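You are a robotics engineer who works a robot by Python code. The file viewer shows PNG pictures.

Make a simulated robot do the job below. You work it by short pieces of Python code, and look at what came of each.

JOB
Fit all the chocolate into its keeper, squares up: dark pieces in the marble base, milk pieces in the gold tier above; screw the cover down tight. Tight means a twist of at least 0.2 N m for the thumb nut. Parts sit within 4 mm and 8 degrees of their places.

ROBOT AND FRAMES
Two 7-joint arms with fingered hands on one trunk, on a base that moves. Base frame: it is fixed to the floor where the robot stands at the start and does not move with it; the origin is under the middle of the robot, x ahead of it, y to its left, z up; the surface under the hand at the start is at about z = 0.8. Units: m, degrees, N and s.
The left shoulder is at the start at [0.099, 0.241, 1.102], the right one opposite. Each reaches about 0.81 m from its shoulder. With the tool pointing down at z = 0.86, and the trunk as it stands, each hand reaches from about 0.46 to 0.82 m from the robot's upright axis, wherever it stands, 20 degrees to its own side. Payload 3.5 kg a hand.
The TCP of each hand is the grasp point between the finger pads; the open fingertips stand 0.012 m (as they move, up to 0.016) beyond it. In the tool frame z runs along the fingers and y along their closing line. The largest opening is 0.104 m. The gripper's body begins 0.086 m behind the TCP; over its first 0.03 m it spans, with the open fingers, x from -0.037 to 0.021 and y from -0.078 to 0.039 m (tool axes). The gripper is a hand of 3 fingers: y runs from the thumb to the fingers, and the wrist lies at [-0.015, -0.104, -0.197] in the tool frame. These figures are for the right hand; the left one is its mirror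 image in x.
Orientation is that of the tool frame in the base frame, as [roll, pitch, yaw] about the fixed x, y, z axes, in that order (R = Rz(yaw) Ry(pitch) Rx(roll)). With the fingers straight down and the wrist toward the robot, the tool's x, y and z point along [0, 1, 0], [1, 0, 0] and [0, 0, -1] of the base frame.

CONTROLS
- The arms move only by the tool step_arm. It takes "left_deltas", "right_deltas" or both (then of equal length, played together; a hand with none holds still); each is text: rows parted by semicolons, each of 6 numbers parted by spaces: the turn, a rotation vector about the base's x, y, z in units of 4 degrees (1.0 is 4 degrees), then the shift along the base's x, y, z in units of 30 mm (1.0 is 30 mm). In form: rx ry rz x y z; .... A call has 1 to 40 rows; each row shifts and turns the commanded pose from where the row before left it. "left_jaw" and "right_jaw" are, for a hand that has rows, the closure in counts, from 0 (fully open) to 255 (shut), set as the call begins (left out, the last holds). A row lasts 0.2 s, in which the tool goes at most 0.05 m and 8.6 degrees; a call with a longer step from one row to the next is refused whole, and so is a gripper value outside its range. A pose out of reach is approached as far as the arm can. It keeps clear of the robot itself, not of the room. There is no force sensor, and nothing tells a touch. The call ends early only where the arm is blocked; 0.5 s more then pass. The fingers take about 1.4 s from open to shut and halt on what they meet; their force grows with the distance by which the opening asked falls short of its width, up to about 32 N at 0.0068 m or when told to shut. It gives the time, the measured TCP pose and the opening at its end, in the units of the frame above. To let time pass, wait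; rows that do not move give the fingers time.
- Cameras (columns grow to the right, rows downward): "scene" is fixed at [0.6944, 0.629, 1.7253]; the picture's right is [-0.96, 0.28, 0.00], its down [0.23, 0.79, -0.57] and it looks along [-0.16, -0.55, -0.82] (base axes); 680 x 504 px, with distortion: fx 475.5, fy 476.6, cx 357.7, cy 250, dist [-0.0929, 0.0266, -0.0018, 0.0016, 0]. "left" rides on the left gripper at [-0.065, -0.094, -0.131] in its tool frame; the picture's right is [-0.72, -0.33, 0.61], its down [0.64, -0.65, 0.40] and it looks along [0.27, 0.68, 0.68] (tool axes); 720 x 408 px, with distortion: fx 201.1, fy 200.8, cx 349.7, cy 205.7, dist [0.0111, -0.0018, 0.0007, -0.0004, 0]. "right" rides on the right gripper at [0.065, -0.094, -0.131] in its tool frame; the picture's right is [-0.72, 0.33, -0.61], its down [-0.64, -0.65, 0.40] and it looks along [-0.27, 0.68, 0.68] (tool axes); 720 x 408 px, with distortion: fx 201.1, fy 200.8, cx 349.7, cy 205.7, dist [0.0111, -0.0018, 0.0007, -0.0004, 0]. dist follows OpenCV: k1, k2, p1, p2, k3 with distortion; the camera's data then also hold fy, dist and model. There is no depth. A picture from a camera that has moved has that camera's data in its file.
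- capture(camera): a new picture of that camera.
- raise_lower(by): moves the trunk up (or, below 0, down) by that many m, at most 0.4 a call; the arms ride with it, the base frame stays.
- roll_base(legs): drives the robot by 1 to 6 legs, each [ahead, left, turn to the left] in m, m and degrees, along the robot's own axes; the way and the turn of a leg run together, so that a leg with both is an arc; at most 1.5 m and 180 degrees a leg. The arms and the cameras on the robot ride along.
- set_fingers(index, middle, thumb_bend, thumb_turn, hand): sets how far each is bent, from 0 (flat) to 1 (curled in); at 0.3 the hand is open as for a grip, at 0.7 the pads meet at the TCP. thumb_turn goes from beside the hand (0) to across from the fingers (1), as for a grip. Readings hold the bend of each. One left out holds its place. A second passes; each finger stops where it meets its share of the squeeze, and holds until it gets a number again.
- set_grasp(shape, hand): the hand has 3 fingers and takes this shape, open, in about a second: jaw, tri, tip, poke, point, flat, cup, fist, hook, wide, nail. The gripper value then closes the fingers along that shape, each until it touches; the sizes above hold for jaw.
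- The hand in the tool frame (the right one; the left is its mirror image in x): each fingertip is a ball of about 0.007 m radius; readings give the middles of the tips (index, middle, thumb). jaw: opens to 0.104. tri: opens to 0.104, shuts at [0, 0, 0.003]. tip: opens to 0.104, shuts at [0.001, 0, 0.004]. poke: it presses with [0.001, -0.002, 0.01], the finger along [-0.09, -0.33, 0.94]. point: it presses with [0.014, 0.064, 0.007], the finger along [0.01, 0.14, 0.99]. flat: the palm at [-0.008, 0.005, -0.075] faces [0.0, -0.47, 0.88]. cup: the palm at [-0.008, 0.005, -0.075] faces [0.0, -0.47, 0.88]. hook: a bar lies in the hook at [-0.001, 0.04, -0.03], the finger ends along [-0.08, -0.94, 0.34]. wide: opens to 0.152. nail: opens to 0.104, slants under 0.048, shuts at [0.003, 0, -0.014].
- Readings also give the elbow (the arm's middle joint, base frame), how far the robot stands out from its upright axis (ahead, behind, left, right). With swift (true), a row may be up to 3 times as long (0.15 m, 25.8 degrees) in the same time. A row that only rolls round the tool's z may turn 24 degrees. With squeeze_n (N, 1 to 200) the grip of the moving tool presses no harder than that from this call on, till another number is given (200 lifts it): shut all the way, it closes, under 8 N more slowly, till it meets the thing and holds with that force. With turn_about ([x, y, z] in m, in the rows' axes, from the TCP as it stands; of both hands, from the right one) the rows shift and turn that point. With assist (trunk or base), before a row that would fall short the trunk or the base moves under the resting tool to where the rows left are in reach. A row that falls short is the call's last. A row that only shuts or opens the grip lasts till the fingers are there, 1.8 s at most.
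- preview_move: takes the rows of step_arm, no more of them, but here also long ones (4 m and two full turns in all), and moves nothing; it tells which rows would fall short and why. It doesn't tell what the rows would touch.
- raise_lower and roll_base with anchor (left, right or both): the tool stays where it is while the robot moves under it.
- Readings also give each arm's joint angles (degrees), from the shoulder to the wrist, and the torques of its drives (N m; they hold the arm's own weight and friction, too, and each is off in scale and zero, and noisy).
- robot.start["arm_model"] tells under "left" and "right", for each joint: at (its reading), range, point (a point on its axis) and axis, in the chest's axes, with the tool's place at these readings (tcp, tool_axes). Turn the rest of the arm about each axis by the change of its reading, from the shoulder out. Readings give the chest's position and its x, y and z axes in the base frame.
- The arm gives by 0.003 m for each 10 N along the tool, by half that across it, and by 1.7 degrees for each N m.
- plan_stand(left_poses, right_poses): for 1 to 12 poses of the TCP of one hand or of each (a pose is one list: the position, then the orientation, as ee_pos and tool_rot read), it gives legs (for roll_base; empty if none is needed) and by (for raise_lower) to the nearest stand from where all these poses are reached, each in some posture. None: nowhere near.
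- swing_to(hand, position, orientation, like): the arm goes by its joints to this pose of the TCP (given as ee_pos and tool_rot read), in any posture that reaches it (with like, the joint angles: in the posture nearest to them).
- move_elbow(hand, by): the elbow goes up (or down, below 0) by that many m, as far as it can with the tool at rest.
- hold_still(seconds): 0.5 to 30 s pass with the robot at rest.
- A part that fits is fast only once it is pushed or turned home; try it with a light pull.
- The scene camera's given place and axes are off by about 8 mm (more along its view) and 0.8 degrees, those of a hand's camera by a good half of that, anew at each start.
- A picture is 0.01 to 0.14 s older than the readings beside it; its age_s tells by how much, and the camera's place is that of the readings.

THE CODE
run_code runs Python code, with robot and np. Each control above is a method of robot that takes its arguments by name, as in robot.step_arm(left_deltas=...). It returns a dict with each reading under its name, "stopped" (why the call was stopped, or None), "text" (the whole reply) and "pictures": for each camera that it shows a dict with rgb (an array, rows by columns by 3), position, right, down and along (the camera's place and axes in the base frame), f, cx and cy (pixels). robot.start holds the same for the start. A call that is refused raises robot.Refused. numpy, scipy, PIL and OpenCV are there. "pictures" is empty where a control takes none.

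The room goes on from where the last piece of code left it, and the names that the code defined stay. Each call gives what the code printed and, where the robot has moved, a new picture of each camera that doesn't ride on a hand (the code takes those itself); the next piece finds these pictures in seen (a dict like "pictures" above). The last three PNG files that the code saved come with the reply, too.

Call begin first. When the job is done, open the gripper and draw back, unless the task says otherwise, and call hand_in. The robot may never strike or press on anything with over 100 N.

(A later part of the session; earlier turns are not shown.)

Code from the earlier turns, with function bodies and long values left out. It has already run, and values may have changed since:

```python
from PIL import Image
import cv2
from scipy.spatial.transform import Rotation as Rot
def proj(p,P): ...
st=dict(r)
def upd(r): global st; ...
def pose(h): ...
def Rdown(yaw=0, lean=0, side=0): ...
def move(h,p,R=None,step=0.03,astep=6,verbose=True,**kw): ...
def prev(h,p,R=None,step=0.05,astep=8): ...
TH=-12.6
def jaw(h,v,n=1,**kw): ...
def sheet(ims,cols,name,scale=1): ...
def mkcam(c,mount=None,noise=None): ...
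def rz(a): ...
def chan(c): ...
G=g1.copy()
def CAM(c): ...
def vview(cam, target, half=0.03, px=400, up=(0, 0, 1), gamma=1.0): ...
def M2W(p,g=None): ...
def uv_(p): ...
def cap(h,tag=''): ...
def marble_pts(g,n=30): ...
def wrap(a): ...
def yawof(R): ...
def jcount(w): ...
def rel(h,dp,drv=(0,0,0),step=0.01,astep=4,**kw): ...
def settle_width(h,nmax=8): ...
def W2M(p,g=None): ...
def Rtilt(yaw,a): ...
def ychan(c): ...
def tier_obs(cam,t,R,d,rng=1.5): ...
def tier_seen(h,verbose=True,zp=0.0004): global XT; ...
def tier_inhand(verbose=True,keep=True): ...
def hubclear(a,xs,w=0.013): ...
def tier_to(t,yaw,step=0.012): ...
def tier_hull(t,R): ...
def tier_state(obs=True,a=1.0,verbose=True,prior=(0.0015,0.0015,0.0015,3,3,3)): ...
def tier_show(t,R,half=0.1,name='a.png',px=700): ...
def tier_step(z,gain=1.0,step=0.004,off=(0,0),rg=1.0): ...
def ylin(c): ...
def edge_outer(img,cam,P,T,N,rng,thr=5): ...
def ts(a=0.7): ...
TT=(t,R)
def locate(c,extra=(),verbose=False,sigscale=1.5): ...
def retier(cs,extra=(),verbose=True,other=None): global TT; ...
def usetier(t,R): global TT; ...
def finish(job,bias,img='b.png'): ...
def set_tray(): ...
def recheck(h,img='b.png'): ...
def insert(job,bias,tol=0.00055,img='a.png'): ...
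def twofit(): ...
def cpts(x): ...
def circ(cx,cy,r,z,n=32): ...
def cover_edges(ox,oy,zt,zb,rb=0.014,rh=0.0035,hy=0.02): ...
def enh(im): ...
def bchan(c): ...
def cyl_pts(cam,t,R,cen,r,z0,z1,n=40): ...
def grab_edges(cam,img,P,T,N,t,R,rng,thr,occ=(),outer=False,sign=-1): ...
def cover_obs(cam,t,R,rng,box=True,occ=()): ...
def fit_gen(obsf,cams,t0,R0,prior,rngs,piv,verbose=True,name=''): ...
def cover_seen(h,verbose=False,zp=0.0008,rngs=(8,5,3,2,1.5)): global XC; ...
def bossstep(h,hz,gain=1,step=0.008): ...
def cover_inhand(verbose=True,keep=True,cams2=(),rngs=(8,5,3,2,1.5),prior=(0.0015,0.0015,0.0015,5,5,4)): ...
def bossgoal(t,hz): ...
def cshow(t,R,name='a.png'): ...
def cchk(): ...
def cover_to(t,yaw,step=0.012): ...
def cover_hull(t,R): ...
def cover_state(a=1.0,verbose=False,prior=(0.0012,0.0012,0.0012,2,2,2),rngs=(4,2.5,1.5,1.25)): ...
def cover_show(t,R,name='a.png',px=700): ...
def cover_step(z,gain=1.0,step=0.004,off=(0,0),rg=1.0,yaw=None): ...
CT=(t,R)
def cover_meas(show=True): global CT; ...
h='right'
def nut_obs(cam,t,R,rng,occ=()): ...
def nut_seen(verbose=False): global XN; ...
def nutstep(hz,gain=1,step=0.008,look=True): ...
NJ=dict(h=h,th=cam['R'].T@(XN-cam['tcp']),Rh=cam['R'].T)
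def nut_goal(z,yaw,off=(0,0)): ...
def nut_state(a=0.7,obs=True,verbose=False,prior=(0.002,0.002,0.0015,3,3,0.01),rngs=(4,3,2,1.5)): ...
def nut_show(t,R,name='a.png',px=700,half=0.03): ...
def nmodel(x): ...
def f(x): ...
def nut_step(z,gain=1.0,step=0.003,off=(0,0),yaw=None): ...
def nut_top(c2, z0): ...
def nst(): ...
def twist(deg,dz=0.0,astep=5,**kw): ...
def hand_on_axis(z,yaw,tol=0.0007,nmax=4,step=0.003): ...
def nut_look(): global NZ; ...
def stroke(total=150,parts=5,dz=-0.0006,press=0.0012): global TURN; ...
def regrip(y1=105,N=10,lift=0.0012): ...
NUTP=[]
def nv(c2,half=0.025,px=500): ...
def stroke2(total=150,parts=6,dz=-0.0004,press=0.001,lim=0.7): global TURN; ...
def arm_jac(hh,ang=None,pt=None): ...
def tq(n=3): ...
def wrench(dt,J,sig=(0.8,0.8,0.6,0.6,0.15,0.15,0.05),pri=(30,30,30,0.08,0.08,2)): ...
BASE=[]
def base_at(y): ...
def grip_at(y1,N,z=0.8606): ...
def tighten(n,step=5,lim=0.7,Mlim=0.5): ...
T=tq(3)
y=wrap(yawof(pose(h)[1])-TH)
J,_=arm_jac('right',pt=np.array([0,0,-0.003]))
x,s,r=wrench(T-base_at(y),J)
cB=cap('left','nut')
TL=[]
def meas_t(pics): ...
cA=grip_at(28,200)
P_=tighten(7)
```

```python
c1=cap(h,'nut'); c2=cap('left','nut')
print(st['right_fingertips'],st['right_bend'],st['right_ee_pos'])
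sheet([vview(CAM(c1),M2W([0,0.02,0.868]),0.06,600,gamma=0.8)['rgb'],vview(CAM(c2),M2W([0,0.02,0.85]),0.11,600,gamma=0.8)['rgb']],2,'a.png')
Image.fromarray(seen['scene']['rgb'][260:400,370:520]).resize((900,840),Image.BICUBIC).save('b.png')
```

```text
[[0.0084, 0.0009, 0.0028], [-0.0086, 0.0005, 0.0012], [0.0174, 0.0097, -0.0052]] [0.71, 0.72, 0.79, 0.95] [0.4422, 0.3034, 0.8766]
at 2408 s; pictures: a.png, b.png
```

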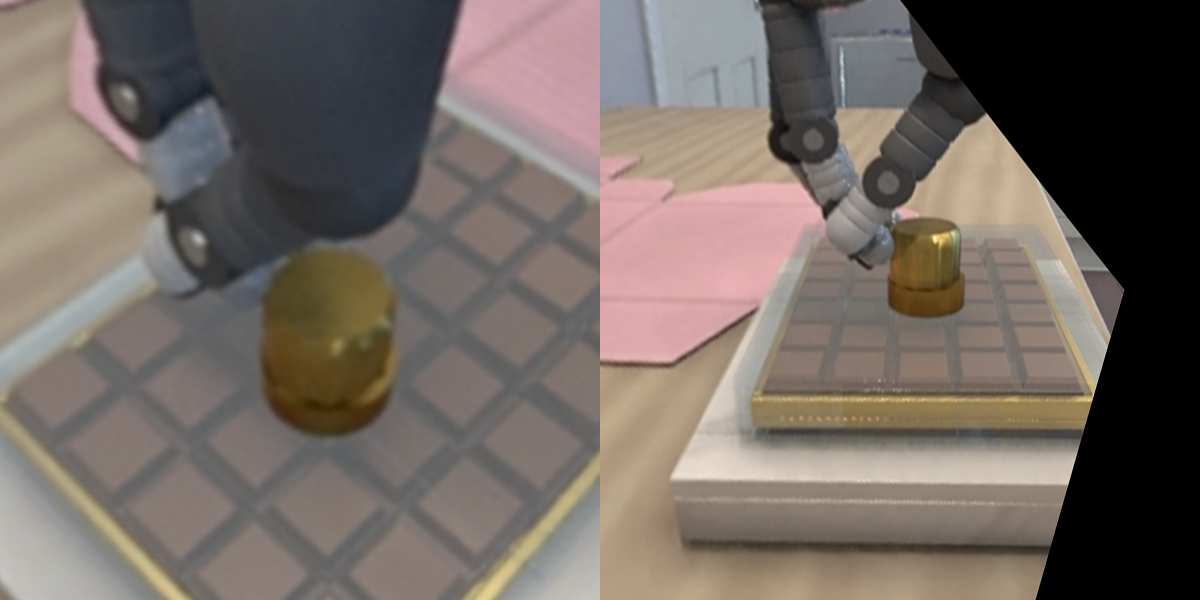

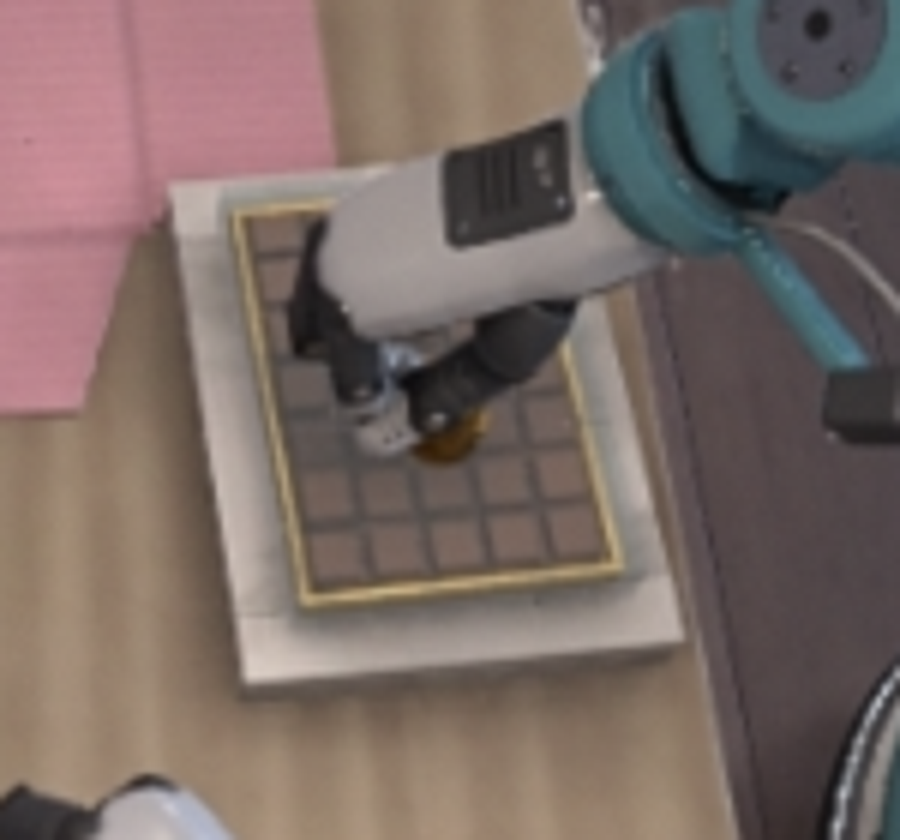

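```python
upd(robot.set_fingers(index=0.55,middle=0.55,hand='right'))
print(st['right_fingertips'],st['right_bend'],st['right_ee_pos'])
rel(h,[0.002,0.003,0.03],step=0.005)
upd(robot.set_grasp(shape='tri',hand='right'))
print(st['right_fingertips'],st['right_bend'],st['right_ee_pos'])
c1=cap(h,'nut'); c2=cap('left','nut')
sheet([vview(CAM(c1),M2W([0,0.02,0.85]),0.11,600,gamma=0.8)['rgb'],vview(CAM(c2),M2W([0,0.02,0.85]),0.11,600,gamma=0.8)['rgb']],2,'a.png')
print(G)
```

```text
[[0.0056, 0.0289, 0.0036], [-0.0099, 0.0265, 0.0041], [0.0072, 0.0233, -0.0144]] [0.53, 0.55, 0.9, 1.0] [0.4358, 0.3077, 0.8755]
[[0.0086, 0.0584, 0.0031], [-0.0084, 0.0584, 0.0046], [0.0017, -0.0549, 0.0031]] [0.31, 0.3, 0.33, 0.97] [0.4387, 0.3106, 0.9042]
[  0.4315   0.2862   0.8258 -14.1451   0.0727   0.0927   0.0502   0.0701]
at 2412 s; pictures: scene, a.png
```

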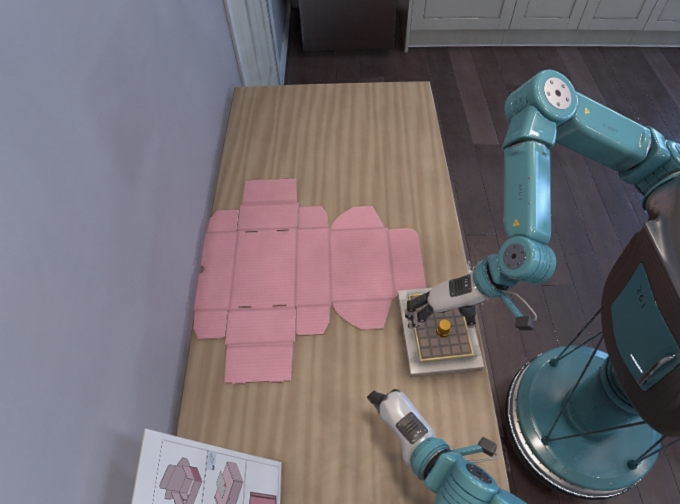

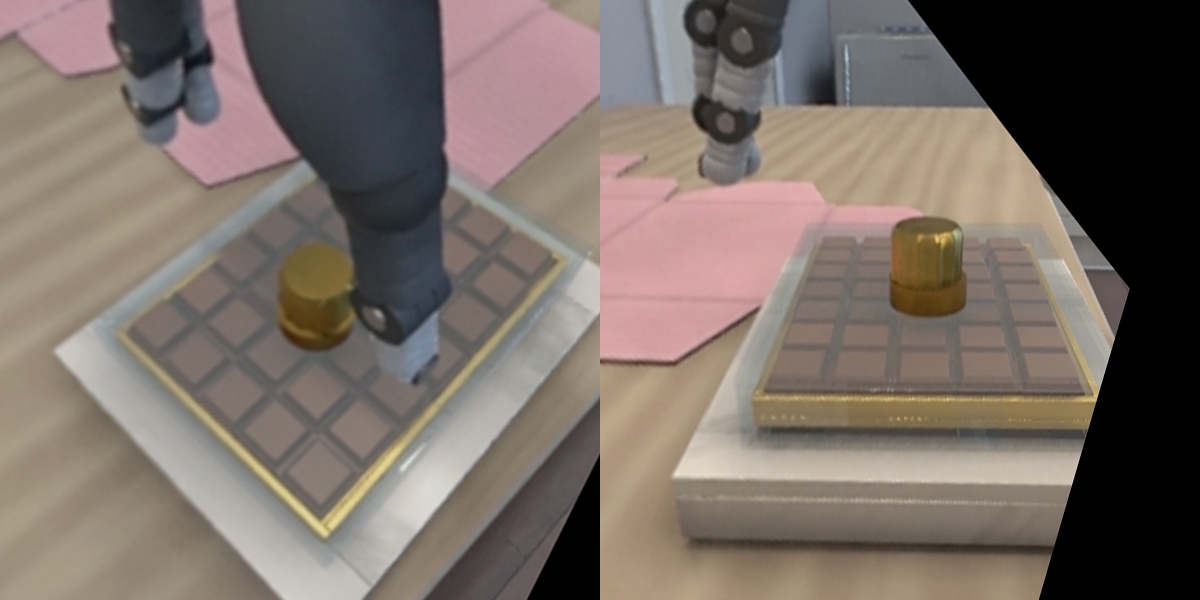

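```python
G_OLD=G.copy(); TT_OLD=TT; CT_OLD=CT
def carry(g0,g1,tR):
    Q=rz(g1[3]-g0[3]); return (Q@(tR[0]-[g0[0],g0[1],0])+[g1[0],g1[1],0],Q@tR[1])
def setG(g):
    global G,TT,CT
    TT=carry(G,g,TT); CT=carry(G,g,CT); G=np.array(g,float)
def refit_G(cs,coarse=True,verbose=True):
    if coarse:
        cams=[mkcam(c,None,None) for c in cs]; gr=[]
        for c in cs:
            im=cv2.GaussianBlur(chan(c).astype(np.float32),(0,0),1.0); 
            if im.ndim==3: im=im.mean(2)
            gr.append((cv2.Sobel(im,cv2.CV_32F,1,0)/8,cv2.Sobel(im,cv2.CV_32F,0,1)/8))
        best=[]
        for da in np.arange(-6,6.1,1.0):
            g=G.copy(); g[3]+=da; P,T,N=marble_pts(g)
            for dx in np.arange(-0.016,0.0161,0.0015):
                for dy in np.arange(-0.016,0.0161,0.0015):
                    s=0
                    for cam,(gx,gy) in zip(cams,gr):
                        Q=P+[dx,dy,0]; a=proj(cam,Q); b=proj(cam,Q+0.001*T)-a; b/=np.linalg.norm(b,axis=1)[:,None]+1e-9
                        uv=np.round(a).astype(int); ins=(uv[:,0]>2)&(uv[:,0]<717)&(uv[:,1]>2)&(uv[:,1]<405); u,v=uv[ins].T
                        s+=np.minimum(abs(gx[v,u]*b[ins,1]-gy[v,u]*b[ins,0]),10).sum()
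                    best.append((s,da,dx,dy))
        best.sort(reverse=True); print(np.round(best[:4],4)); _,da,dx,dy=best[0]
        g=G.copy(); g[0]+=dx; g[1]+=dy; g[3]+=da; setG(g)
    for it in range(4):
        D=[]
        for c in cs:
            locate(c,[cover_hull(*CT)],verbose and it==3,sigscale=3)
            p=c['tp'][0]; Q=Rot.from_rotvec(c['nz'][3:]).as_matrix(); ctr=np.array([G[0],G[1],0.826])
            true=Q.T@(ctr-p-c['nz'][:3])+p; D.append([*(true-ctr)[:2],-np.degrees(c['nz'][5])])
        d=np.mean(D,0); g=G.copy(); g[0]+=d[0]; g[1]+=d[1]; g[3]+=d[2]; setG(g)
    print('G',np.round(G[:4],4),'moved',np.round(rz(G_OLD[3])[:2,:2].T@(G[:2]-G_OLD[:2])*1e3,1),'turn %.2f'%(G[3]-G_OLD[3]))
refit_G([c1,c2])
cs=cover_meas()
```

```text
[[2201.6859    3.       -0.007     0.002 ]
 [2158.7023    4.       -0.0055    0.002 ]
 [2157.8631    2.       -0.007     0.002 ]
 [2156.8268    3.       -0.0085    0.002 ]]
right loc n 63 med 0.12 nz [-0.45 -0.01 -0.09] [-0.   -0.01  0.02] sd [0.23 0.23 0.48]
left loc n 32 med 0.06 nz [ 0.43 -0.05  0.19] [-0.02 -0.06 -0.02] sd [0.4  1.21 0.92]
G [  0.4239   0.2885   0.8258 -11.1315] moved [-8.   0.4] turn 3.01
right loc n 63 med 0.13 nz [-0.43  0.01 -0.06] [-0.    0.    0.02] sd [0.13 0.14 0.4 ]
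left loc n 32 med 0.08 nz [ 0.44 -0.01  0.14] [-0.01 -0.03 -0.01] sd [0.24 0.61 0.47]
    fit n [103, 23, 114, 25] med 0.24 change [-0.04 -0.61 -0.6  -0.38 -0.98 -0.1 ] sd [0.1  0.13 0.09 0.09 0.16 0.08]
cover [ -0.57   0.51 826.58] [0.62 0.12 0.74]
at 2412 s; pictures: a.png
```

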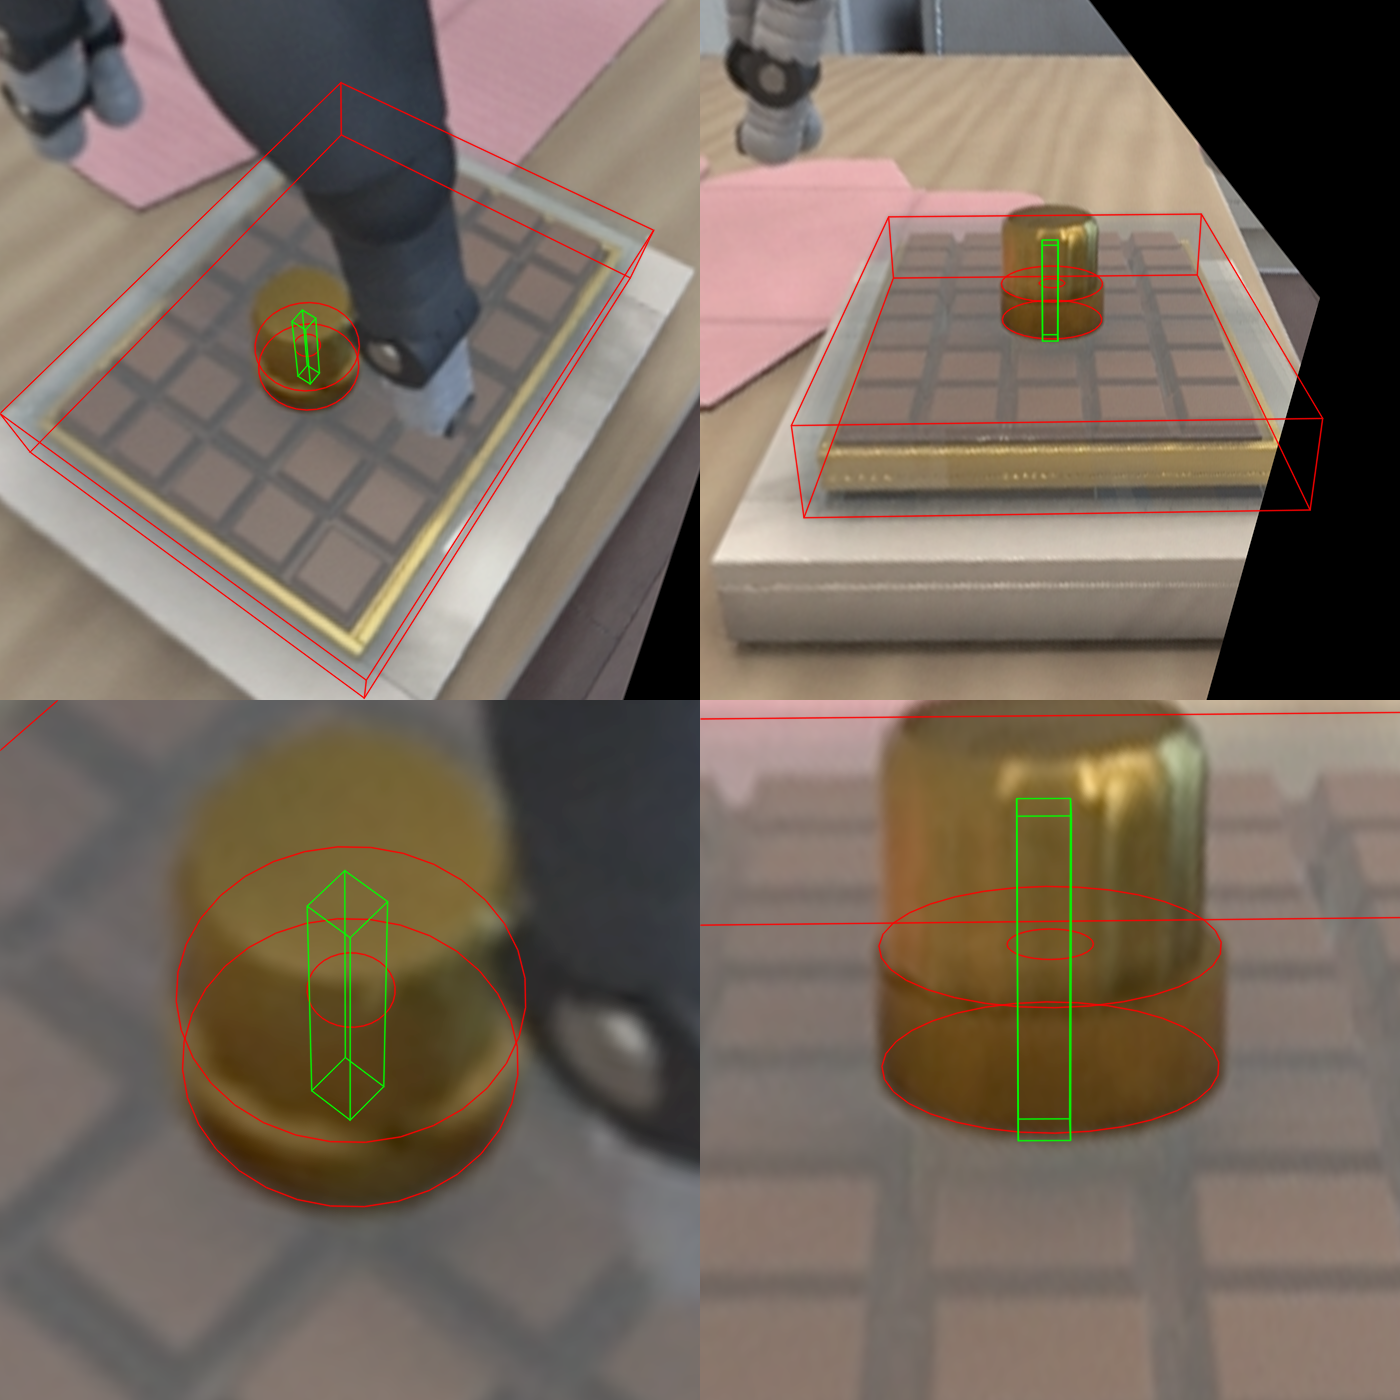

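```python
def wr2(dT,J,sb=0.15):
    return wrench(dT,J,sig=np.hypot((sb,sb,sb,sb,0.015,0.015,0.015),0.05*dT),pri=(50,50,50,0.3,0.3,2))
SS=[]
def short_stroke(y1=22,deg=12,N=200,z=0.8606,astep=4,off=(0,0)):
    y=wrap(yawof(pose(h)[1])-TH); twist(y1-y,astep=8)
    e,c1=hand_on_axis(z,TH+y1); cA=cap('left','nut'); locate(cA,[cover_hull(*CT)])
    jaw(h,255,squeeze_n=N); upd(robot.hold_still(seconds=0.7)); w=settle_width(h); Tg=tq(2); J0,_=arm_jac('right',pt=np.array([0,0,-0.003]))
    twist(-deg,astep=astep); T0=np.array(st['right_joint torques']); T1=tq(3); J,_=arm_jac('right',pt=np.array([0,0,-0.003])); tp=np.array(st['right_fingertips']); w1=st['right_width']
    c1=cap(h,'nut'); locate(c1,[cover_hull(*CT)]); cam=CAM(c1); e1=W2M(cam['tcp']+cam['R']@NJ['th'])-[0,0.02,0]; y2=wrap(yawof(pose(h)[1])-TH)
    cM=cap('left','nut'); locate(cM,[cover_hull(*CT)])
    jaw(h,jcount(0.040)); upd(robot.hold_still(seconds=0.5)); Tb=tq(5); y3=wrap(yawof(pose(h)[1])-TH)
    cB=cap('left','nut'); locate(cB,[cover_hull(*CT)])
    print('start off',np.round(e*1e3,1),'w %.1f->%.1f'%(w*1e3,w1*1e3),'end',np.round(e1*1e3,1),'tips x',np.round(tp[:,0]*1e3,1),'yaw %.1f, released %.1f'%(y2,y3),'nz %.2f'%np.degrees(cB['nz'][5]))
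    for nm,T in(('at once',T0),('rest',T1)):
        x,s,r=wrench(T-Tb,J); x2,s2,r2=wr2(T-Tb,J); print('   ',nm,'F',np.round(x2[:3],1),'M',np.round(x2[3:],2),'+-%.2f'%s2[5],'simple Mz %.2f'%x[5])
    SS.append(dict(cA=cA,cM=cM,cB=cB,T0=T0,T1=T1,Tb=Tb,J=J,Tg=Tg,J0=J0)); return cA,cB
def nz_(c,px=480,half=0.018): return vview(CAM(c),M2W([0,0.02,0.868]),half,px,gamma=0.8)['rgb']
jaw(h,jcount(0.050)); upd(robot.hold_still(seconds=0.5))
e,c1=hand_on_axis(0.885,TH+22,nmax=2); print(np.round(e*1e3,1))
jaw(h,jcount(0.040))
e,c1=hand_on_axis(0.8606,TH+22); print(np.round(e*1e3,1))
cA,cB=short_stroke()
sheet([nz_(c) for c in (cA,SS[-1]['cM'],cB)],3,'a.png')
```

```text
[0.1 0.8 0.5]
[-0.6 -0.9  0.1]
start off [0.8 0.4 0. ] w 16.9->14.9 end [ -0.5   1.5 859.4] tips x [ 8.7 -8.6 -3.3] yaw 10.7, released 10.2 nz -0.01
    at once F [ 4.6 -1.5  1. ] M [-0.41  0.36 -0.33] +-0.06 simple Mz -0.14
    rest F [ 3.1 -4.1  0.8] M [ 0.27 -0.1  -0.02] +-0.06 simple Mz -0.16
at 2434 s; pictures: scene, a.png
```

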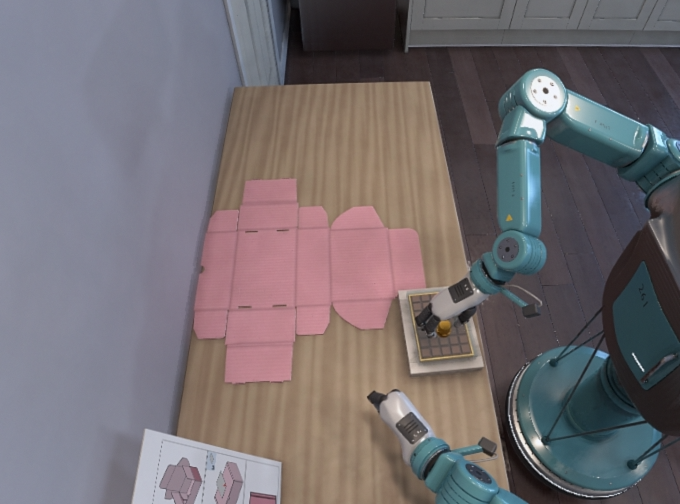

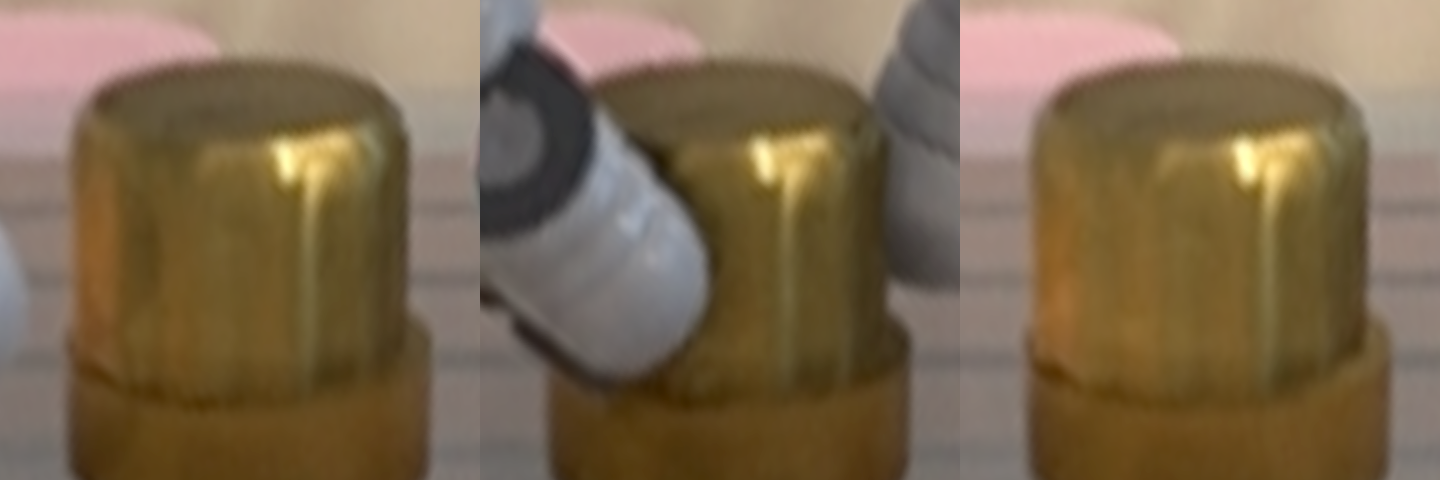

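```python
FREE=[(15,[-0.43,-0.87,0.03]),(-15,[-0.23,-1.17,-0.04]),(15,[-0.95,-0.93,0.02]),(-15,[-0.36,-1.41,-0.04]),(15,[-0.72,-0.41,0.09]),(-15,[-0.02,-0.88,0.04]),(15,[-0.3,-0.48,-0.02]),(-15,[-0.51,-0.79,0.13]),
(30.3,[-0.43,-0.72,0.05]),(5.4,[-0.29,-0.96,0.04]),(-19.8,[-0.02,-0.74,-0.07]),(30,[-0.47,-0.7,0]),(5.1,[-0.34,-0.93,-0.06]),(-19.9,[-0.06,-1.43,-0.01]),(30.1,[-0.88,-0.29,0.1]),(4.7,[-0.85,-0.54,0.01]),(-20.2,[-0.85,-0.88,0.04]),(30.1,[-0.63,-1.08,0.01]),(5,[-0.19,-1.79,-0.14]),(-19.9,[0.14,-1.67,-0.04])]
Yb=np.array([b[0] for b in BASE]); Ab=np.array([b[1] for b in BASE])
def ang_at(y): return np.array([np.polyval(np.polyfit(Yb,Ab[:,j],2),y) for j in range(7)])
def wrist_only(d,J): 
    dT=np.r_[0,0,0,0,d]; return wrench(dT,J,sig=(1e3,1e3,1e3,1e3,0.03,0.03,0.03),pri=(30,30,3,0.03,0.03,2))
R_=[]
for y,t in FREE:
    J,_=arm_jac('right',ang=ang_at(y),pt=np.array([0,0,-0.003])); x,s,r=wrist_only(np.array(t)-base_at(y)[4:],J); R_.append([y,*x[:3],x[5]])
R_=np.array(R_); print(np.round(R_,2)); print('mean %.3f sd %.3f'%(R_[:,4].mean(),R_[:,4].std()))
print('32 N run')
for d in TL:
    x,s,r=wrist_only(d['dT'][4:],d['J']); print('%.1f'%d['y'],np.round(x[:3],1),'%.2f +-%.2f'%(x[5],s[5]),np.round(d['dT'],2))
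s_=SS[-1]
for k in('T0','T1'):
    x,s,r=wrist_only((s_[k]-s_['Tb'])[4:],s_['J']); print(k,np.round(x[:3],1),'%.2f'%x[5],np.round(s_[k]-s_['Tb'],2))
print(np.round(s_['J'],3))
```

```text
[[ 15.    -0.25  -3.27  -0.    -0.11]
 [-15.    -1.9   -3.5   -0.    -0.02]
 [ 15.     2.99  -3.55   0.01  -0.07]
 [-15.    -1.25  -4.6    0.    -0.03]
 [ 15.     1.86  -1.26   0.01  -0.06]
 [-15.    -2.72  -1.93  -0.01  -0.09]
 [ 15.    -1.22  -1.85  -0.01   0.01]
 [-15.     0.04  -1.74   0.    -0.1 ]
 [ 30.3    0.31  -3.39  -0.01  -0.16]
 [  5.4   -1.2   -3.19  -0.01  -0.12]
 [-19.8   -3.    -1.41  -0.01   0.05]
 [ 30.     0.37  -3.43  -0.01  -0.1 ]
 [  5.1   -1.26  -3.35  -0.01  -0.  ]
 [-19.9   -2.69  -4.21  -0.    -0.1 ]
 [ 30.1    4.15  -1.45   0.02  -0.12]
 [  4.7    1.91  -1.69   0.01   0.05]
 [-20.2    1.38  -2.56   0.01   0.05]
 [ 30.1    1.39  -4.95  -0.    -0.18]
 [  5.    -2.35  -6.98  -0.01  -0.08]
 [-19.9   -3.79  -5.09  -0.01  -0.13]]
mean -0.066 sd 0.068
32 N run
28.0 [ 1.9 -0.1  0. ] -0.06 +-0.04 [ 1.12  0.31  0.87 -0.52 -0.27 -0.04  0.05]
23.4 [ 3.8 -0.5  0. ] -0.19 +-0.04 [ 1.23  0.81  0.81 -1.31 -0.53 -0.21  0.15]
18.4 [ 3.5 -4.5  0. ] -0.22 +-0.04 [ 1.94  2.17 -0.3  -2.01 -0.62 -1.13  0.03]
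13.6 [3.7 1.7 0. ] -0.15 +-0.04 [ 1.57  0.37  1.8  -0.78 -0.5   0.29  0.23]
8.3 [4.4 0.7 0. ] -0.23 +-0.04 [ 1.1   0.41  1.15 -1.04 -0.63  0.03  0.27]
3.3 [2.1 4.6 0. ] -0.15 +-0.04 [ 1.15 -1.31  2.54  0.51 -0.19  0.95  0.32]
-1.8 [3.  5.6 0. ] -0.20 +-0.04 [ 1.31 -1.75  3.11 -0.01 -0.34  1.18  0.41]
-7.2 [-9.7  5.4 -0.1] -0.03 +-0.04 [-1.71 -2.84  1.87  4.14  1.87  1.02 -0.04]
T0 [ 3.2 -3.5  0. ] -0.14 [ 1.32  1.09 -0.56 -2.24 -0.56 -0.87  0.02]
T1 [ 4.  -2.7  0. ] -0.16 [ 1.2   2.07 -0.59 -1.92 -0.67 -0.71  0.08]
[[ 0.201 -0.046  0.434 -0.224 -0.975  0.   ]
 [ 0.111 -0.361  0.076  0.361 -0.083 -0.929]
 [ 0.078  0.319  0.333  0.763 -0.547  0.345]
 [-0.352  0.169 -0.119 -0.091  0.437  0.895]
 [-0.168  0.021 -0.088  0.312  0.866 -0.391]
 [-0.004  0.223  0.011  0.796 -0.013  0.606]
 [ 0.013  0.037  0.009  0.605 -0.02  -0.796]]
at 2434 s; pictures: none, as the robot has not moved
```

```python
def slide_test(N,dz,n,z=0.8596,y1=15):
    y=wrap(yawof(pose(h)[1])-TH); twist(y1-y,astep=8)
    e,c1=hand_on_axis(z,TH+y1); Tb=tq(4)
    jaw(h,255,squeeze_n=N); upd(robot.hold_still(seconds=0.7)); w=settle_width(h); pics=[]
    for k in range(n+1):
        if k: rel(h,[0,0,dz],step=0.002)
        T0=np.array(st['right_joint torques']); T=tq(2); J,_=arm_jac('right',pt=np.array([0,0,-0.003])); x,s,r=wrench(T-Tb,J,sig=(0.3,0.3,0.3,0.3,0.03,0.03,0.03)); x0,s,r=wrench(T0-Tb,J,sig=(0.3,0.3,0.3,0.3,0.03,0.03,0.03))
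        c2=cap('left','nut'); locate(c2,[cover_hull(*CT)]); pics.append(c2); tp=np.array(st['right_fingertips'])
        print(k,'z %.1f'%(st['right_ee_pos'][2]*1e3),'F',np.round(x[:3],1),'Fz at once %.1f'%x0[2],'M',np.round(x[3:],2),'w %.1f'%(st['right_width']*1e3),'tips z',np.round(tp[:,2]*1e3,1),'nz',np.round(c2['nz'][:3]*1e3,1))
        if x[2]>17 or x[2]<-40 or st['right_ee_pos'][2]>0.8795 or st['right_ee_pos'][2]<0.8675: break
    jaw(h,jcount(0.040)); upd(robot.hold_still(seconds=0.5))
    return pics
pics=slide_test(8,0.0015,6)
sheet([vview(CAM(c),M2W([0,0.02,0.868]),0.025,350,gamma=0.8)['rgb'] for c in pics],4,'b.png')
```

```text
0 z 872.3 F [0.2 0.5 0.1] Fz at once 0.4 M [-0.03  0.    0.01] w 16.4 tips z [3.4 4.1 3.4] nz [ 0.4 -0.   0.2]
1 z 872.6 F [0.1 0.1 1.8] Fz at once 2.9 M [-0.02 -0.   -0.01] w 16.4 tips z [3.4 3.9 3.4] nz [ 0.4 -0.   0.1]
2 z 874.2 F [0.5 0.3 4.9] Fz at once 3.6 M [-0.02 -0.01 -0.02] w 16.7 tips z [3.4 3.9 3.4] nz [0.5 0.  0.1]
3 z 875.9 F [ 1.  -0.1  7.6] Fz at once 8.7 M [ 0.01 -0.   -0.04] w 16.8 tips z [3.4 3.9 3.4] nz [ 0.4 -0.   0.2]
4 z 876.2 F [-0.3  2.6  8.5] Fz at once 10.2 M [-0.02 -0.01 -0.03] w 16.8 tips z [3.4 3.9 3.4] nz [ 0.7 -0.   0.2]
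5 z 877.0 F [-1.   1.2  8.6] Fz at once 10.7 M [-0.06  0.   -0.01] w 16.5 tips z [3.4 5.  3.4] nz [ 0.5 -0.   0.2]
6 z 880.0 F [-0.9  2.3  6.6] Fz at once 7.4 M [-0.01  0.   -0.02] w 16.6 tips z [3.4 4.9 3.4] nz [ 0.1 -0.1  0.1]
at 2451 s; pictures: scene, b.png
```

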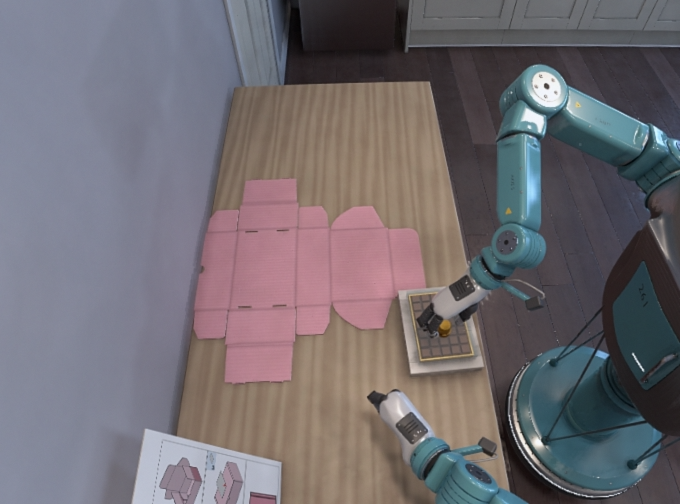

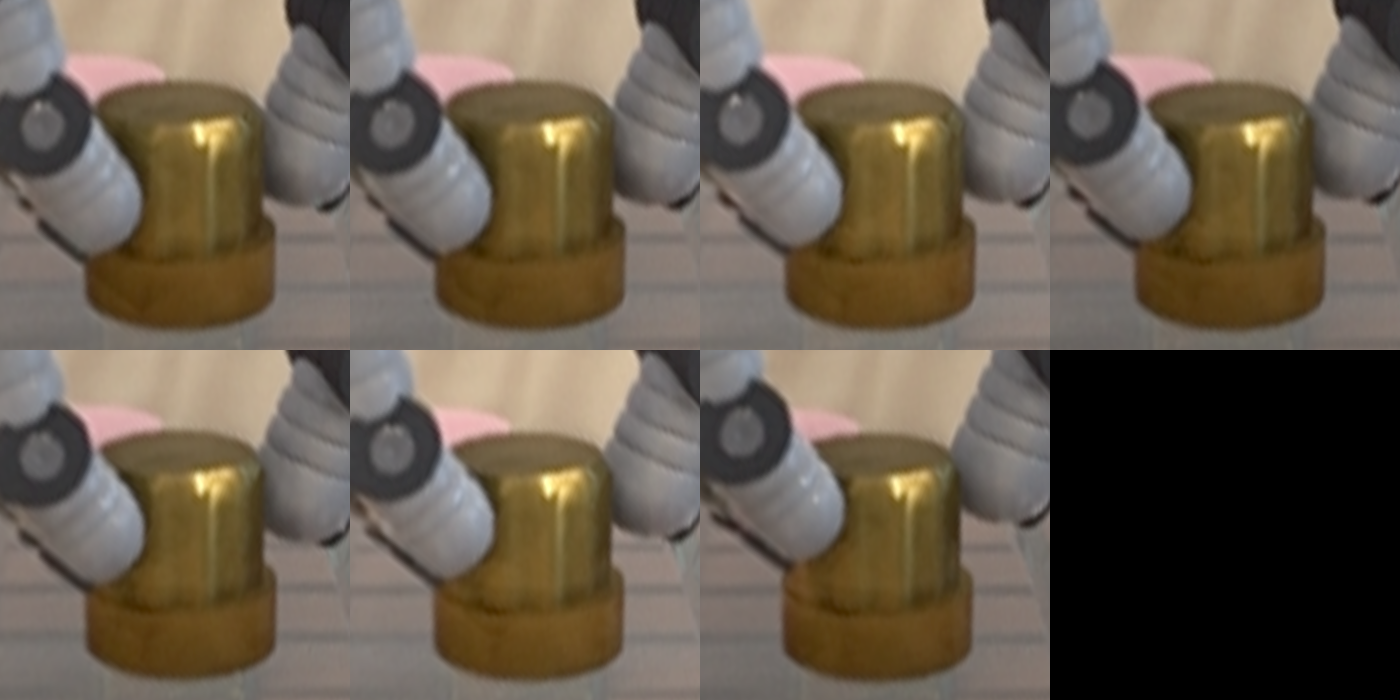

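```python
def line_ang(c):
    v=vview(CAM(c),M2W([0,0.02,0.868]),0.018,480,gamma=1.0)['rgb'].astype(float)
    p=v[225:325,:,1].mean(0); p=p-cv2.GaussianBlur(p[None],(0,0),14)[0]; i=255+np.argmax(p[255:375])
    w=np.clip(p[i-10:i+11],0,None); x=(w*np.arange(i-10,i+11)).sum()/w.sum()
    # centre of the boss in the same view
    b=v[420:450].mean(0); s=b[:,0]-b[:,2]; th=(s[150:330].mean()+np.r_[s[:30],s[-30:]].mean())/2; k=np.where(s>th)[0]; cx=(k.min()+k.max())/2 if len(k) else 240
    return np.degrees(np.arcsin(np.clip((x-240)/13.33/12.3,-1,1))),p[i],cx
def run(y1=25,n=7,step=4,op=0.009,N=200,z=0.8606,steer=0.0,pre=0.0):
    y=wrap(yawof(pose(h)[1])-TH); twist(y1-y,astep=8)
    e,c1=hand_on_axis(z,TH+y1)
    if pre: rel(h,pose(h)[1][:,0]*pre,step=0.002)
    cA=cap('left','nut'); locate(cA,[cover_hull(*CT)]); print('before: line %.1f (%.0f)'%line_ang(cA)[:2],np.round(e*1e3,1)); Tb0=tq(3); yb0=wrap(yawof(pose(h)[1])-TH)
    jaw(h,jcount(op),squeeze_n=N); upd(robot.hold_still(seconds=0.7)); settle_width(h); rec=[]; pics=[cA]
    for k in range(n+1):
        if k: twist(-step)
        if k and steer: rel(h,pose(h)[1][:,0]*steer,step=0.002)
        T=tq(2); y=wrap(yawof(pose(h)[1])-TH); J,_=arm_jac('right',pt=np.array([0,0,-0.003])); tp=np.array(st['right_fingertips']); w=st['right_width']
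        c1=cap(h,'nut'); locate(c1,[cover_hull(*CT)]); cam=CAM(c1); e=cam['R'].T@(M2W([0,0.02,z])-cam['tcp'])
        c2=cap('left','nut'); locate(c2,[cover_hull(*CT)]); pics.append(c2)
        x,s,r=wrench(T-(base_at(y)+Tb0-base_at(yb0)),J); Ft=cam['R'].T@x[:3]; rec.append((y,T,J))
        print('yaw %.1f'%y,'nut in hand',np.round(e[:2]*1e3,1),'tips x',np.round(tp[:,0]*1e3,1),'y',np.round(tp[:,1]*1e3,1),'w %.1f'%(w*1e3),'Ftool',np.round(Ft,1),'Mz %.2f'%x[5],'line %.1f (%.0f)'%line_ang(c2)[:2],'nz',np.round(c2['nz'][0]*1e3,1))
        if np.hypot(*x[:2])>10.5 or abs(tp[2,0]-e[0])>0.007 or w<0.0105: print('stop'); break
    jaw(h,jcount(0.040)); upd(robot.hold_still(seconds=0.5)); Tb=tq(4); x,s,r=wrench(T-Tb,J); print('last vs released: Mz %.2f'%x[5])
    cB=cap('left','nut'); locate(cB,[cover_hull(*CT)]); print('after: line %.1f (%.0f)'%line_ang(cB)[:2],'nz',np.round(cB['nz'][:3]*1e3,1),'%.2f'%np.degrees(cB['nz'][5])); pics.append(cB)
    return pics
pics=run()
sheet([vview(CAM(c),M2W([0,0.02,0.868]),0.022,300,gamma=0.8)['rgb'] for c in pics],5,'b.png')
```

```text
before: line 24.0 (13) [0.8 0.  0.4]
yaw 25.0 nut in hand [-0.7  1.3] tips x [  9.4 -10.2   0.1] y [ 13.6  15.7 -15.1] w 16.0 Ftool [ 0.   3.7 -2.3] Mz -0.01 line 23.9 (15) nz 0.3
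yaw 21.3 nut in hand [-1.4  1.3] tips x [  9.4 -10.2  -0.7] y [ 13.6  17.  -14.8] w 15.9 Ftool [-2.3  1.8 -4.4] Mz -0.02 line 23.8 (15) nz 0.2
yaw 17.2 nut in hand [-2.   1.2] tips x [  8.7 -10.2  -1.9] y [ 11.5  17.  -14.9] w 16.4 Ftool [-1.5  2.  -2.9] Mz -0.08 line 23.7 (14) nz 0.2
yaw 13.5 nut in hand [-1.9  1.1] tips x [ 9.3 -8.4 -2.6] y [ 13.1  16.7 -15.3] w 15.9 Ftool [-2.9  2.3 -3. ] Mz -0.17 line 23.5 (13) nz 0.2
yaw 9.9 nut in hand [-2.4  1.3] tips x [  7.8 -10.3  -2.4] y [ 12.8  16.8 -14.8] w 16.1 Ftool [-5.1  2.7 -2.9] Mz -0.33 line 19.2 (10) nz 0.2
yaw 5.9 nut in hand [-2.3  1.3] tips x [  7.8 -10.3  -2.4] y [ 12.8  16.8 -14.8] w 16.0 Ftool [-3.1  1.4 -5.4] Mz -0.32 line 43.1 (12) nz 0.2
yaw 2.0 nut in hand [-1.2  1.1] tips x [ 9.8 -7.5 -0.1] y [ 12.3  17.1 -15.1] w 15.5 Ftool [-1.7  3.  -2.5] Mz -0.32 line 40.0 (15) nz 0.2
yaw -3.2 nut in hand [-3.1 -4.8] tips x [ 8.8 -9.1 12.3] y [12.4 10.9  2.6] w 5.4 Ftool [ -7.1 -11.7  -1.2] Mz 0.05 line 29.6 (7) nz -0.0
stop
last vs released: Mz 0.03
after: line 35.1 (8) nz [ 0.   0.1 -0.1] -0.04
at 2473 s; pictures: scene, b.png
```

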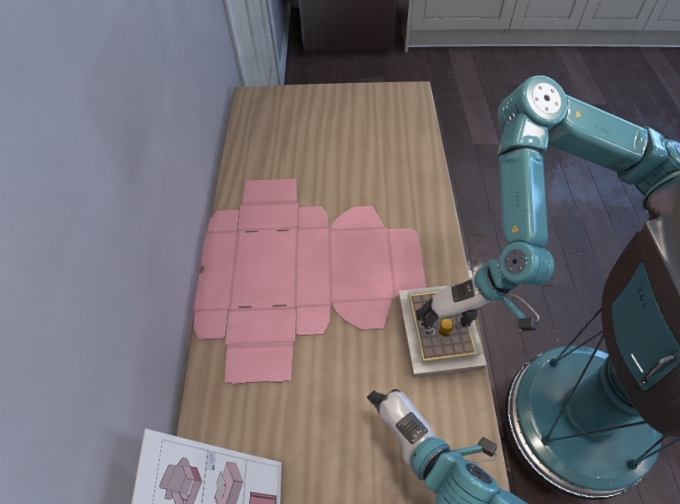

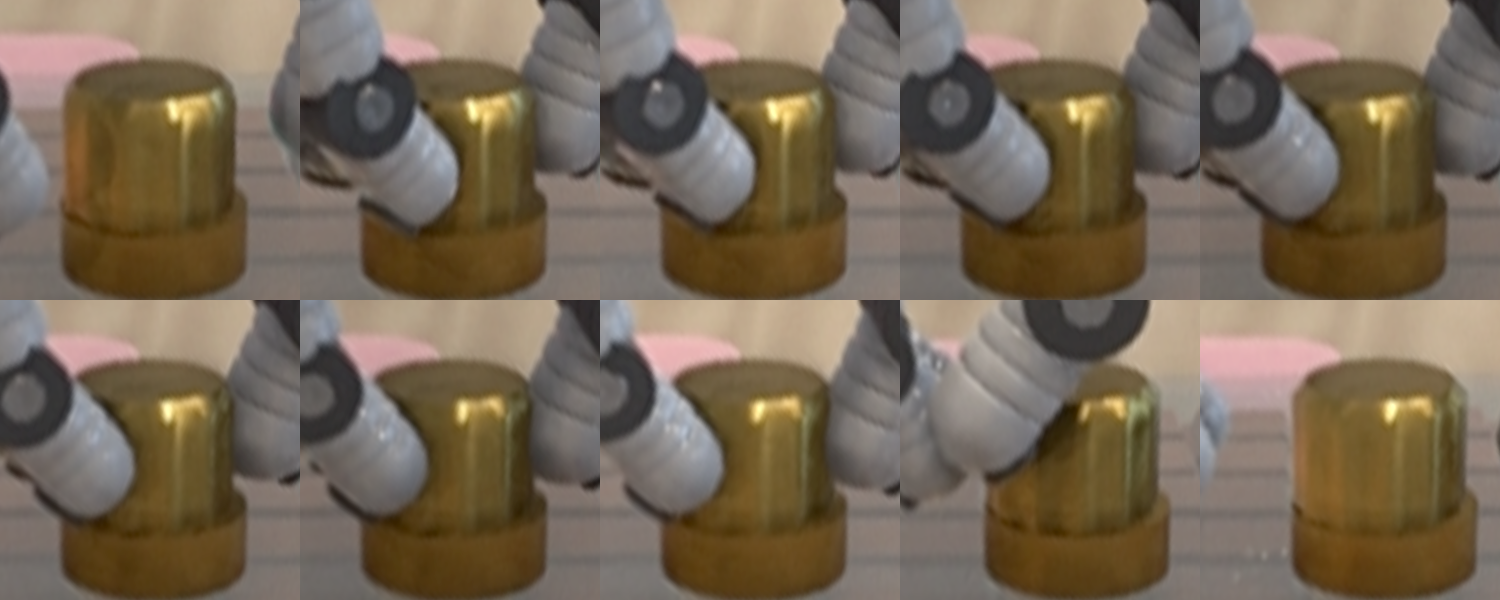

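```python
before=pics[7]; camb=CAM(before); Gb=G.copy(); pb=M2W([0,0.02,0.868])
vb=vview(camb,pb,0.018,480,gamma=0.8)['rgb']; v0=vview(CAM(pics[0]),pb,0.018,480,gamma=0.8)['rgb']
rel(h,[0,0,0.035],step=0.006)
c1=cap(h,'nut'); c2=cap('left','nut')
refit_G([c1,c2]); print('since last',np.round((G[:2]-Gb[:2])*1e3,1),'%.2f'%(G[3]-Gb[3]))
locate(c2,[cover_hull(*CT)]); print(line_ang(c2))
cs=cover_meas(show=False)
sheet([v0,vb,nz_(c2)],3,'a.png')
```

```text
[[2232.0963    1.       -0.004    -0.001 ]
 [2184.08      1.       -0.0055   -0.001 ]
 [2123.231     1.       -0.0055    0.0005]
 [2115.5742    1.       -0.004     0.0005]]
right loc n 63 med 0.13 nz [ 0.36  0.1  -0.89] [ 0.01 -0.04  0.04] sd [0.24 0.25 0.49]
left loc n 43 med 0.08 nz [-0.31 -0.36  0.41] [-0.01 -0.05 -0.07] sd [0.36 1.21 0.92]
G [ 0.4193  0.2877  0.8258 -9.7828] moved [-12.2  -1.5] turn 4.36
since last [-4.6 -0.8] 1.35
(np.float64(41.02295395673637), np.float64(15.739368525595395), np.float64(246.0))
right loc n 63 med 0.14 nz [ 0.37  0.14 -0.57] [ 0.01 -0.02  0.04] sd [0.15 0.15 0.52]
left loc n 43 med 0.08 nz [-0.32 -0.28  0.29] [-0.01 -0.01 -0.03] sd [0.22 0.61 0.47]
    fit n [123, 20, 110, 23] med 0.27 change [ 0.12 -0.55 -0.58 -0.08 -0.12  0.03] sd [0.11 0.13 0.1  0.09 0.17 0.1 ]
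cover [ -0.38  -0.07 825.99] [0.54 0.   0.76]
at 2475 s; pictures: scene, a.png
```

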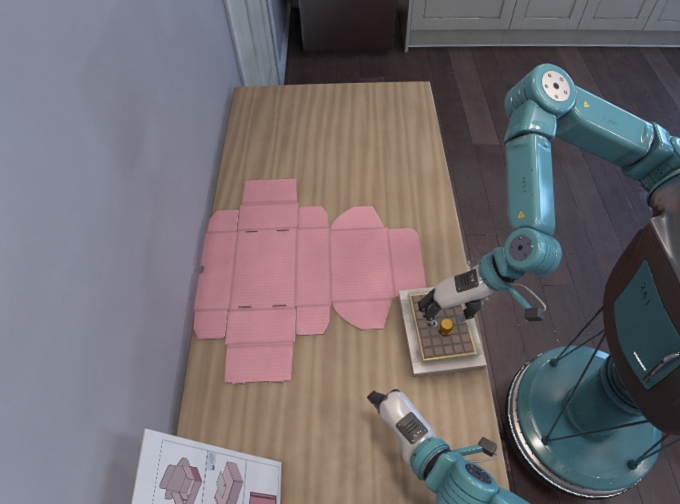

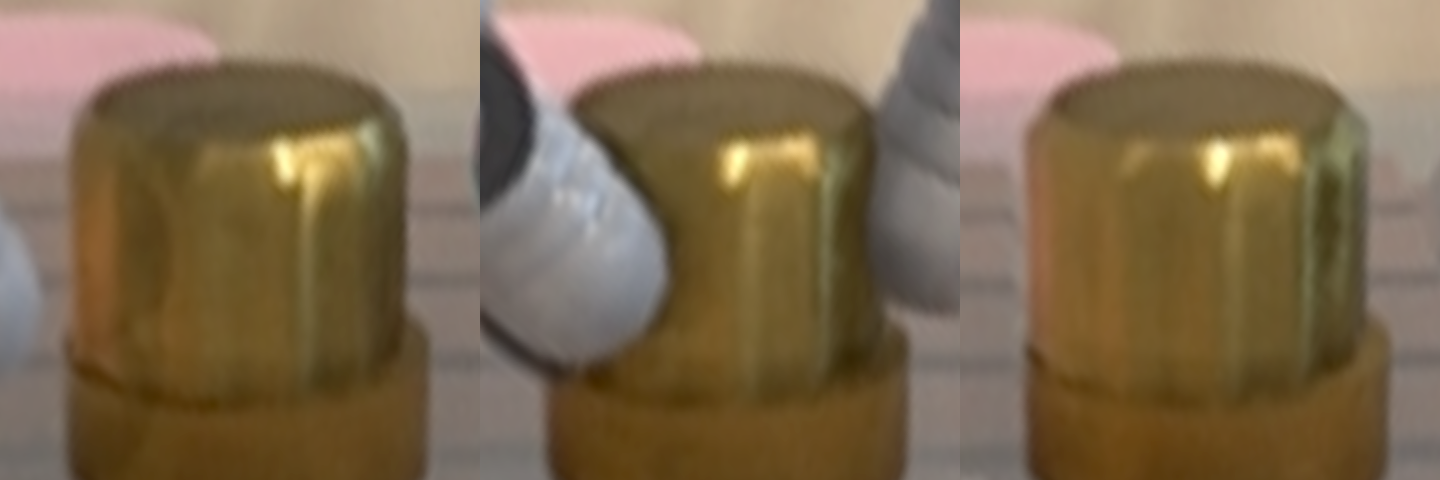

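```python
print(uv_(G[:3]), st['robot x, y, heading'], st['stands out'])
```

```text
[0.3464 0.3723] [-0.0938, 0.4654, -13.1] [0.709, 0.24, 0.491, 0.372]
at 2475 s; pictures: none, as the robot has not moved
```

```python
p,R=pose(h); move(h,[p[0],p[1],0.94],None,step=0.015,verbose=False)
upd(robot.set_grasp(shape='poke',hand='right')); print(st['right_fingertips'])
Rp=Rdown(G[3]-2,lean=28); tip=np.array(st['right_fingertips'][0])
def tip_goal(x,y,z): return M2W([x,y,z])-Rp@tip
pA=tip_goal(-0.0727-0.007-0.012,0.018,0.94); pB=tip_goal(-0.0727-0.007-0.012,0.018,0.8155)
print(prev(h,pA,Rp)[:200]); print(prev(h,pB,Rp)[:200])
if 'every row' in prev(h,pA,Rp) and 'every row' in prev(h,pB,Rp):
    move(h,pA,Rp,step=0.02); move(h,pB+[0,0,0.03],Rp,step=0.015)
    c1=cap(h,'push'); locate(c1,[cover_hull(*CT)],True); cam=CAM(c1); print(W2M(cam['tcp']+cam['R']@tip))
    Image.fromarray(c1['rgb']).resize((1080,612),Image.BICUBIC).save('a.png')
```

```text
[[0.0006, 0.0069, 0.005], [-0.0086, -0.0027, -0.0417], [0.0117, 0.0011, -0.0369]]
right hand would fall short: row 4 (row 4: joint 4 at its end (1 is at the shoulder); short by 0.004 m and 1.0 degrees; the last pose is in reach with the trunk moved by 0.05 m; with assist the robot 
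every row is in reach
right fingertips at the last pose, as now bent (base frame): [[0.332, 0.321, 0.815], [0.3, 0.317, 0.851], [0.309, 0.336, 0.849]]
at 2477 s; pictures: scene
```

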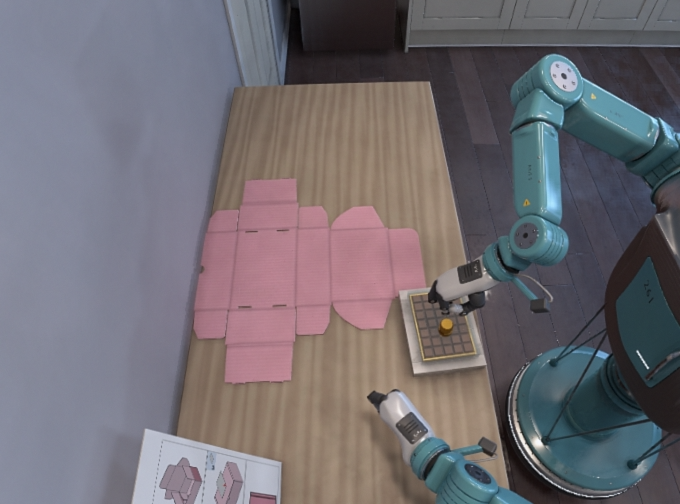

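```python
upd(robot.hold_still(seconds=0.7)); tip=np.array(st['right_fingertips'][0]); print(tip)
pA=tip_goal(-0.0727-0.007-0.012,0.018,0.89); pB=tip_goal(-0.0727-0.007-0.012,0.018,0.8155)
tA=prev(h,pA,Rp); print(tA[:200])
if 'every row' in tA:
    move(h,pA,Rp,step=0.02); tB=prev(h,pB,Rp); print(tB[:200])
    if 'every row' in tB: move(h,pB+[0,0,0.02],Rp,step=0.015)
    c1=cap(h,'push'); locate(c1,[cover_hull(*CT)],True); cam=CAM(c1); print(W2M(cam['tcp']+cam['R']@tip))
    Image.fromarray(c1['rgb']).resize((1080,612),Image.BICUBIC).save('a.png')
```

```text
[0.0018 0.0014 0.0027]
every row is in reach
right fingertips at the last pose, as now bent (base frame): [[0.331, 0.321, 0.888], [0.303, 0.316, 0.931], [0.308, 0.33, 0.925]]
right at [0.3282 0.3193 0.8929] err mm [-0.9 -0.5  1.2] deg [ 0.27 -0.16 -0.02]
every row is in reach
right fingertips at the last pose, as now bent (base frame): [[0.331, 0.322, 0.813], [0.303, 0.317, 0.856], [0.309, 0.331, 0.85]]
right at [0.328  0.3205 0.8369] err mm [-1.1  0.7 -0.3] deg [-0.45  0.3  -0.12]
right loc n 42 med 0.05 nz [ 0.08 -0.25  0.11] [-0.    0.01 -0.04] sd [0.66 0.17 0.36]
[-0.0929  0.0182  0.8347]
at 2481 s; pictures: scene, a.png
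```

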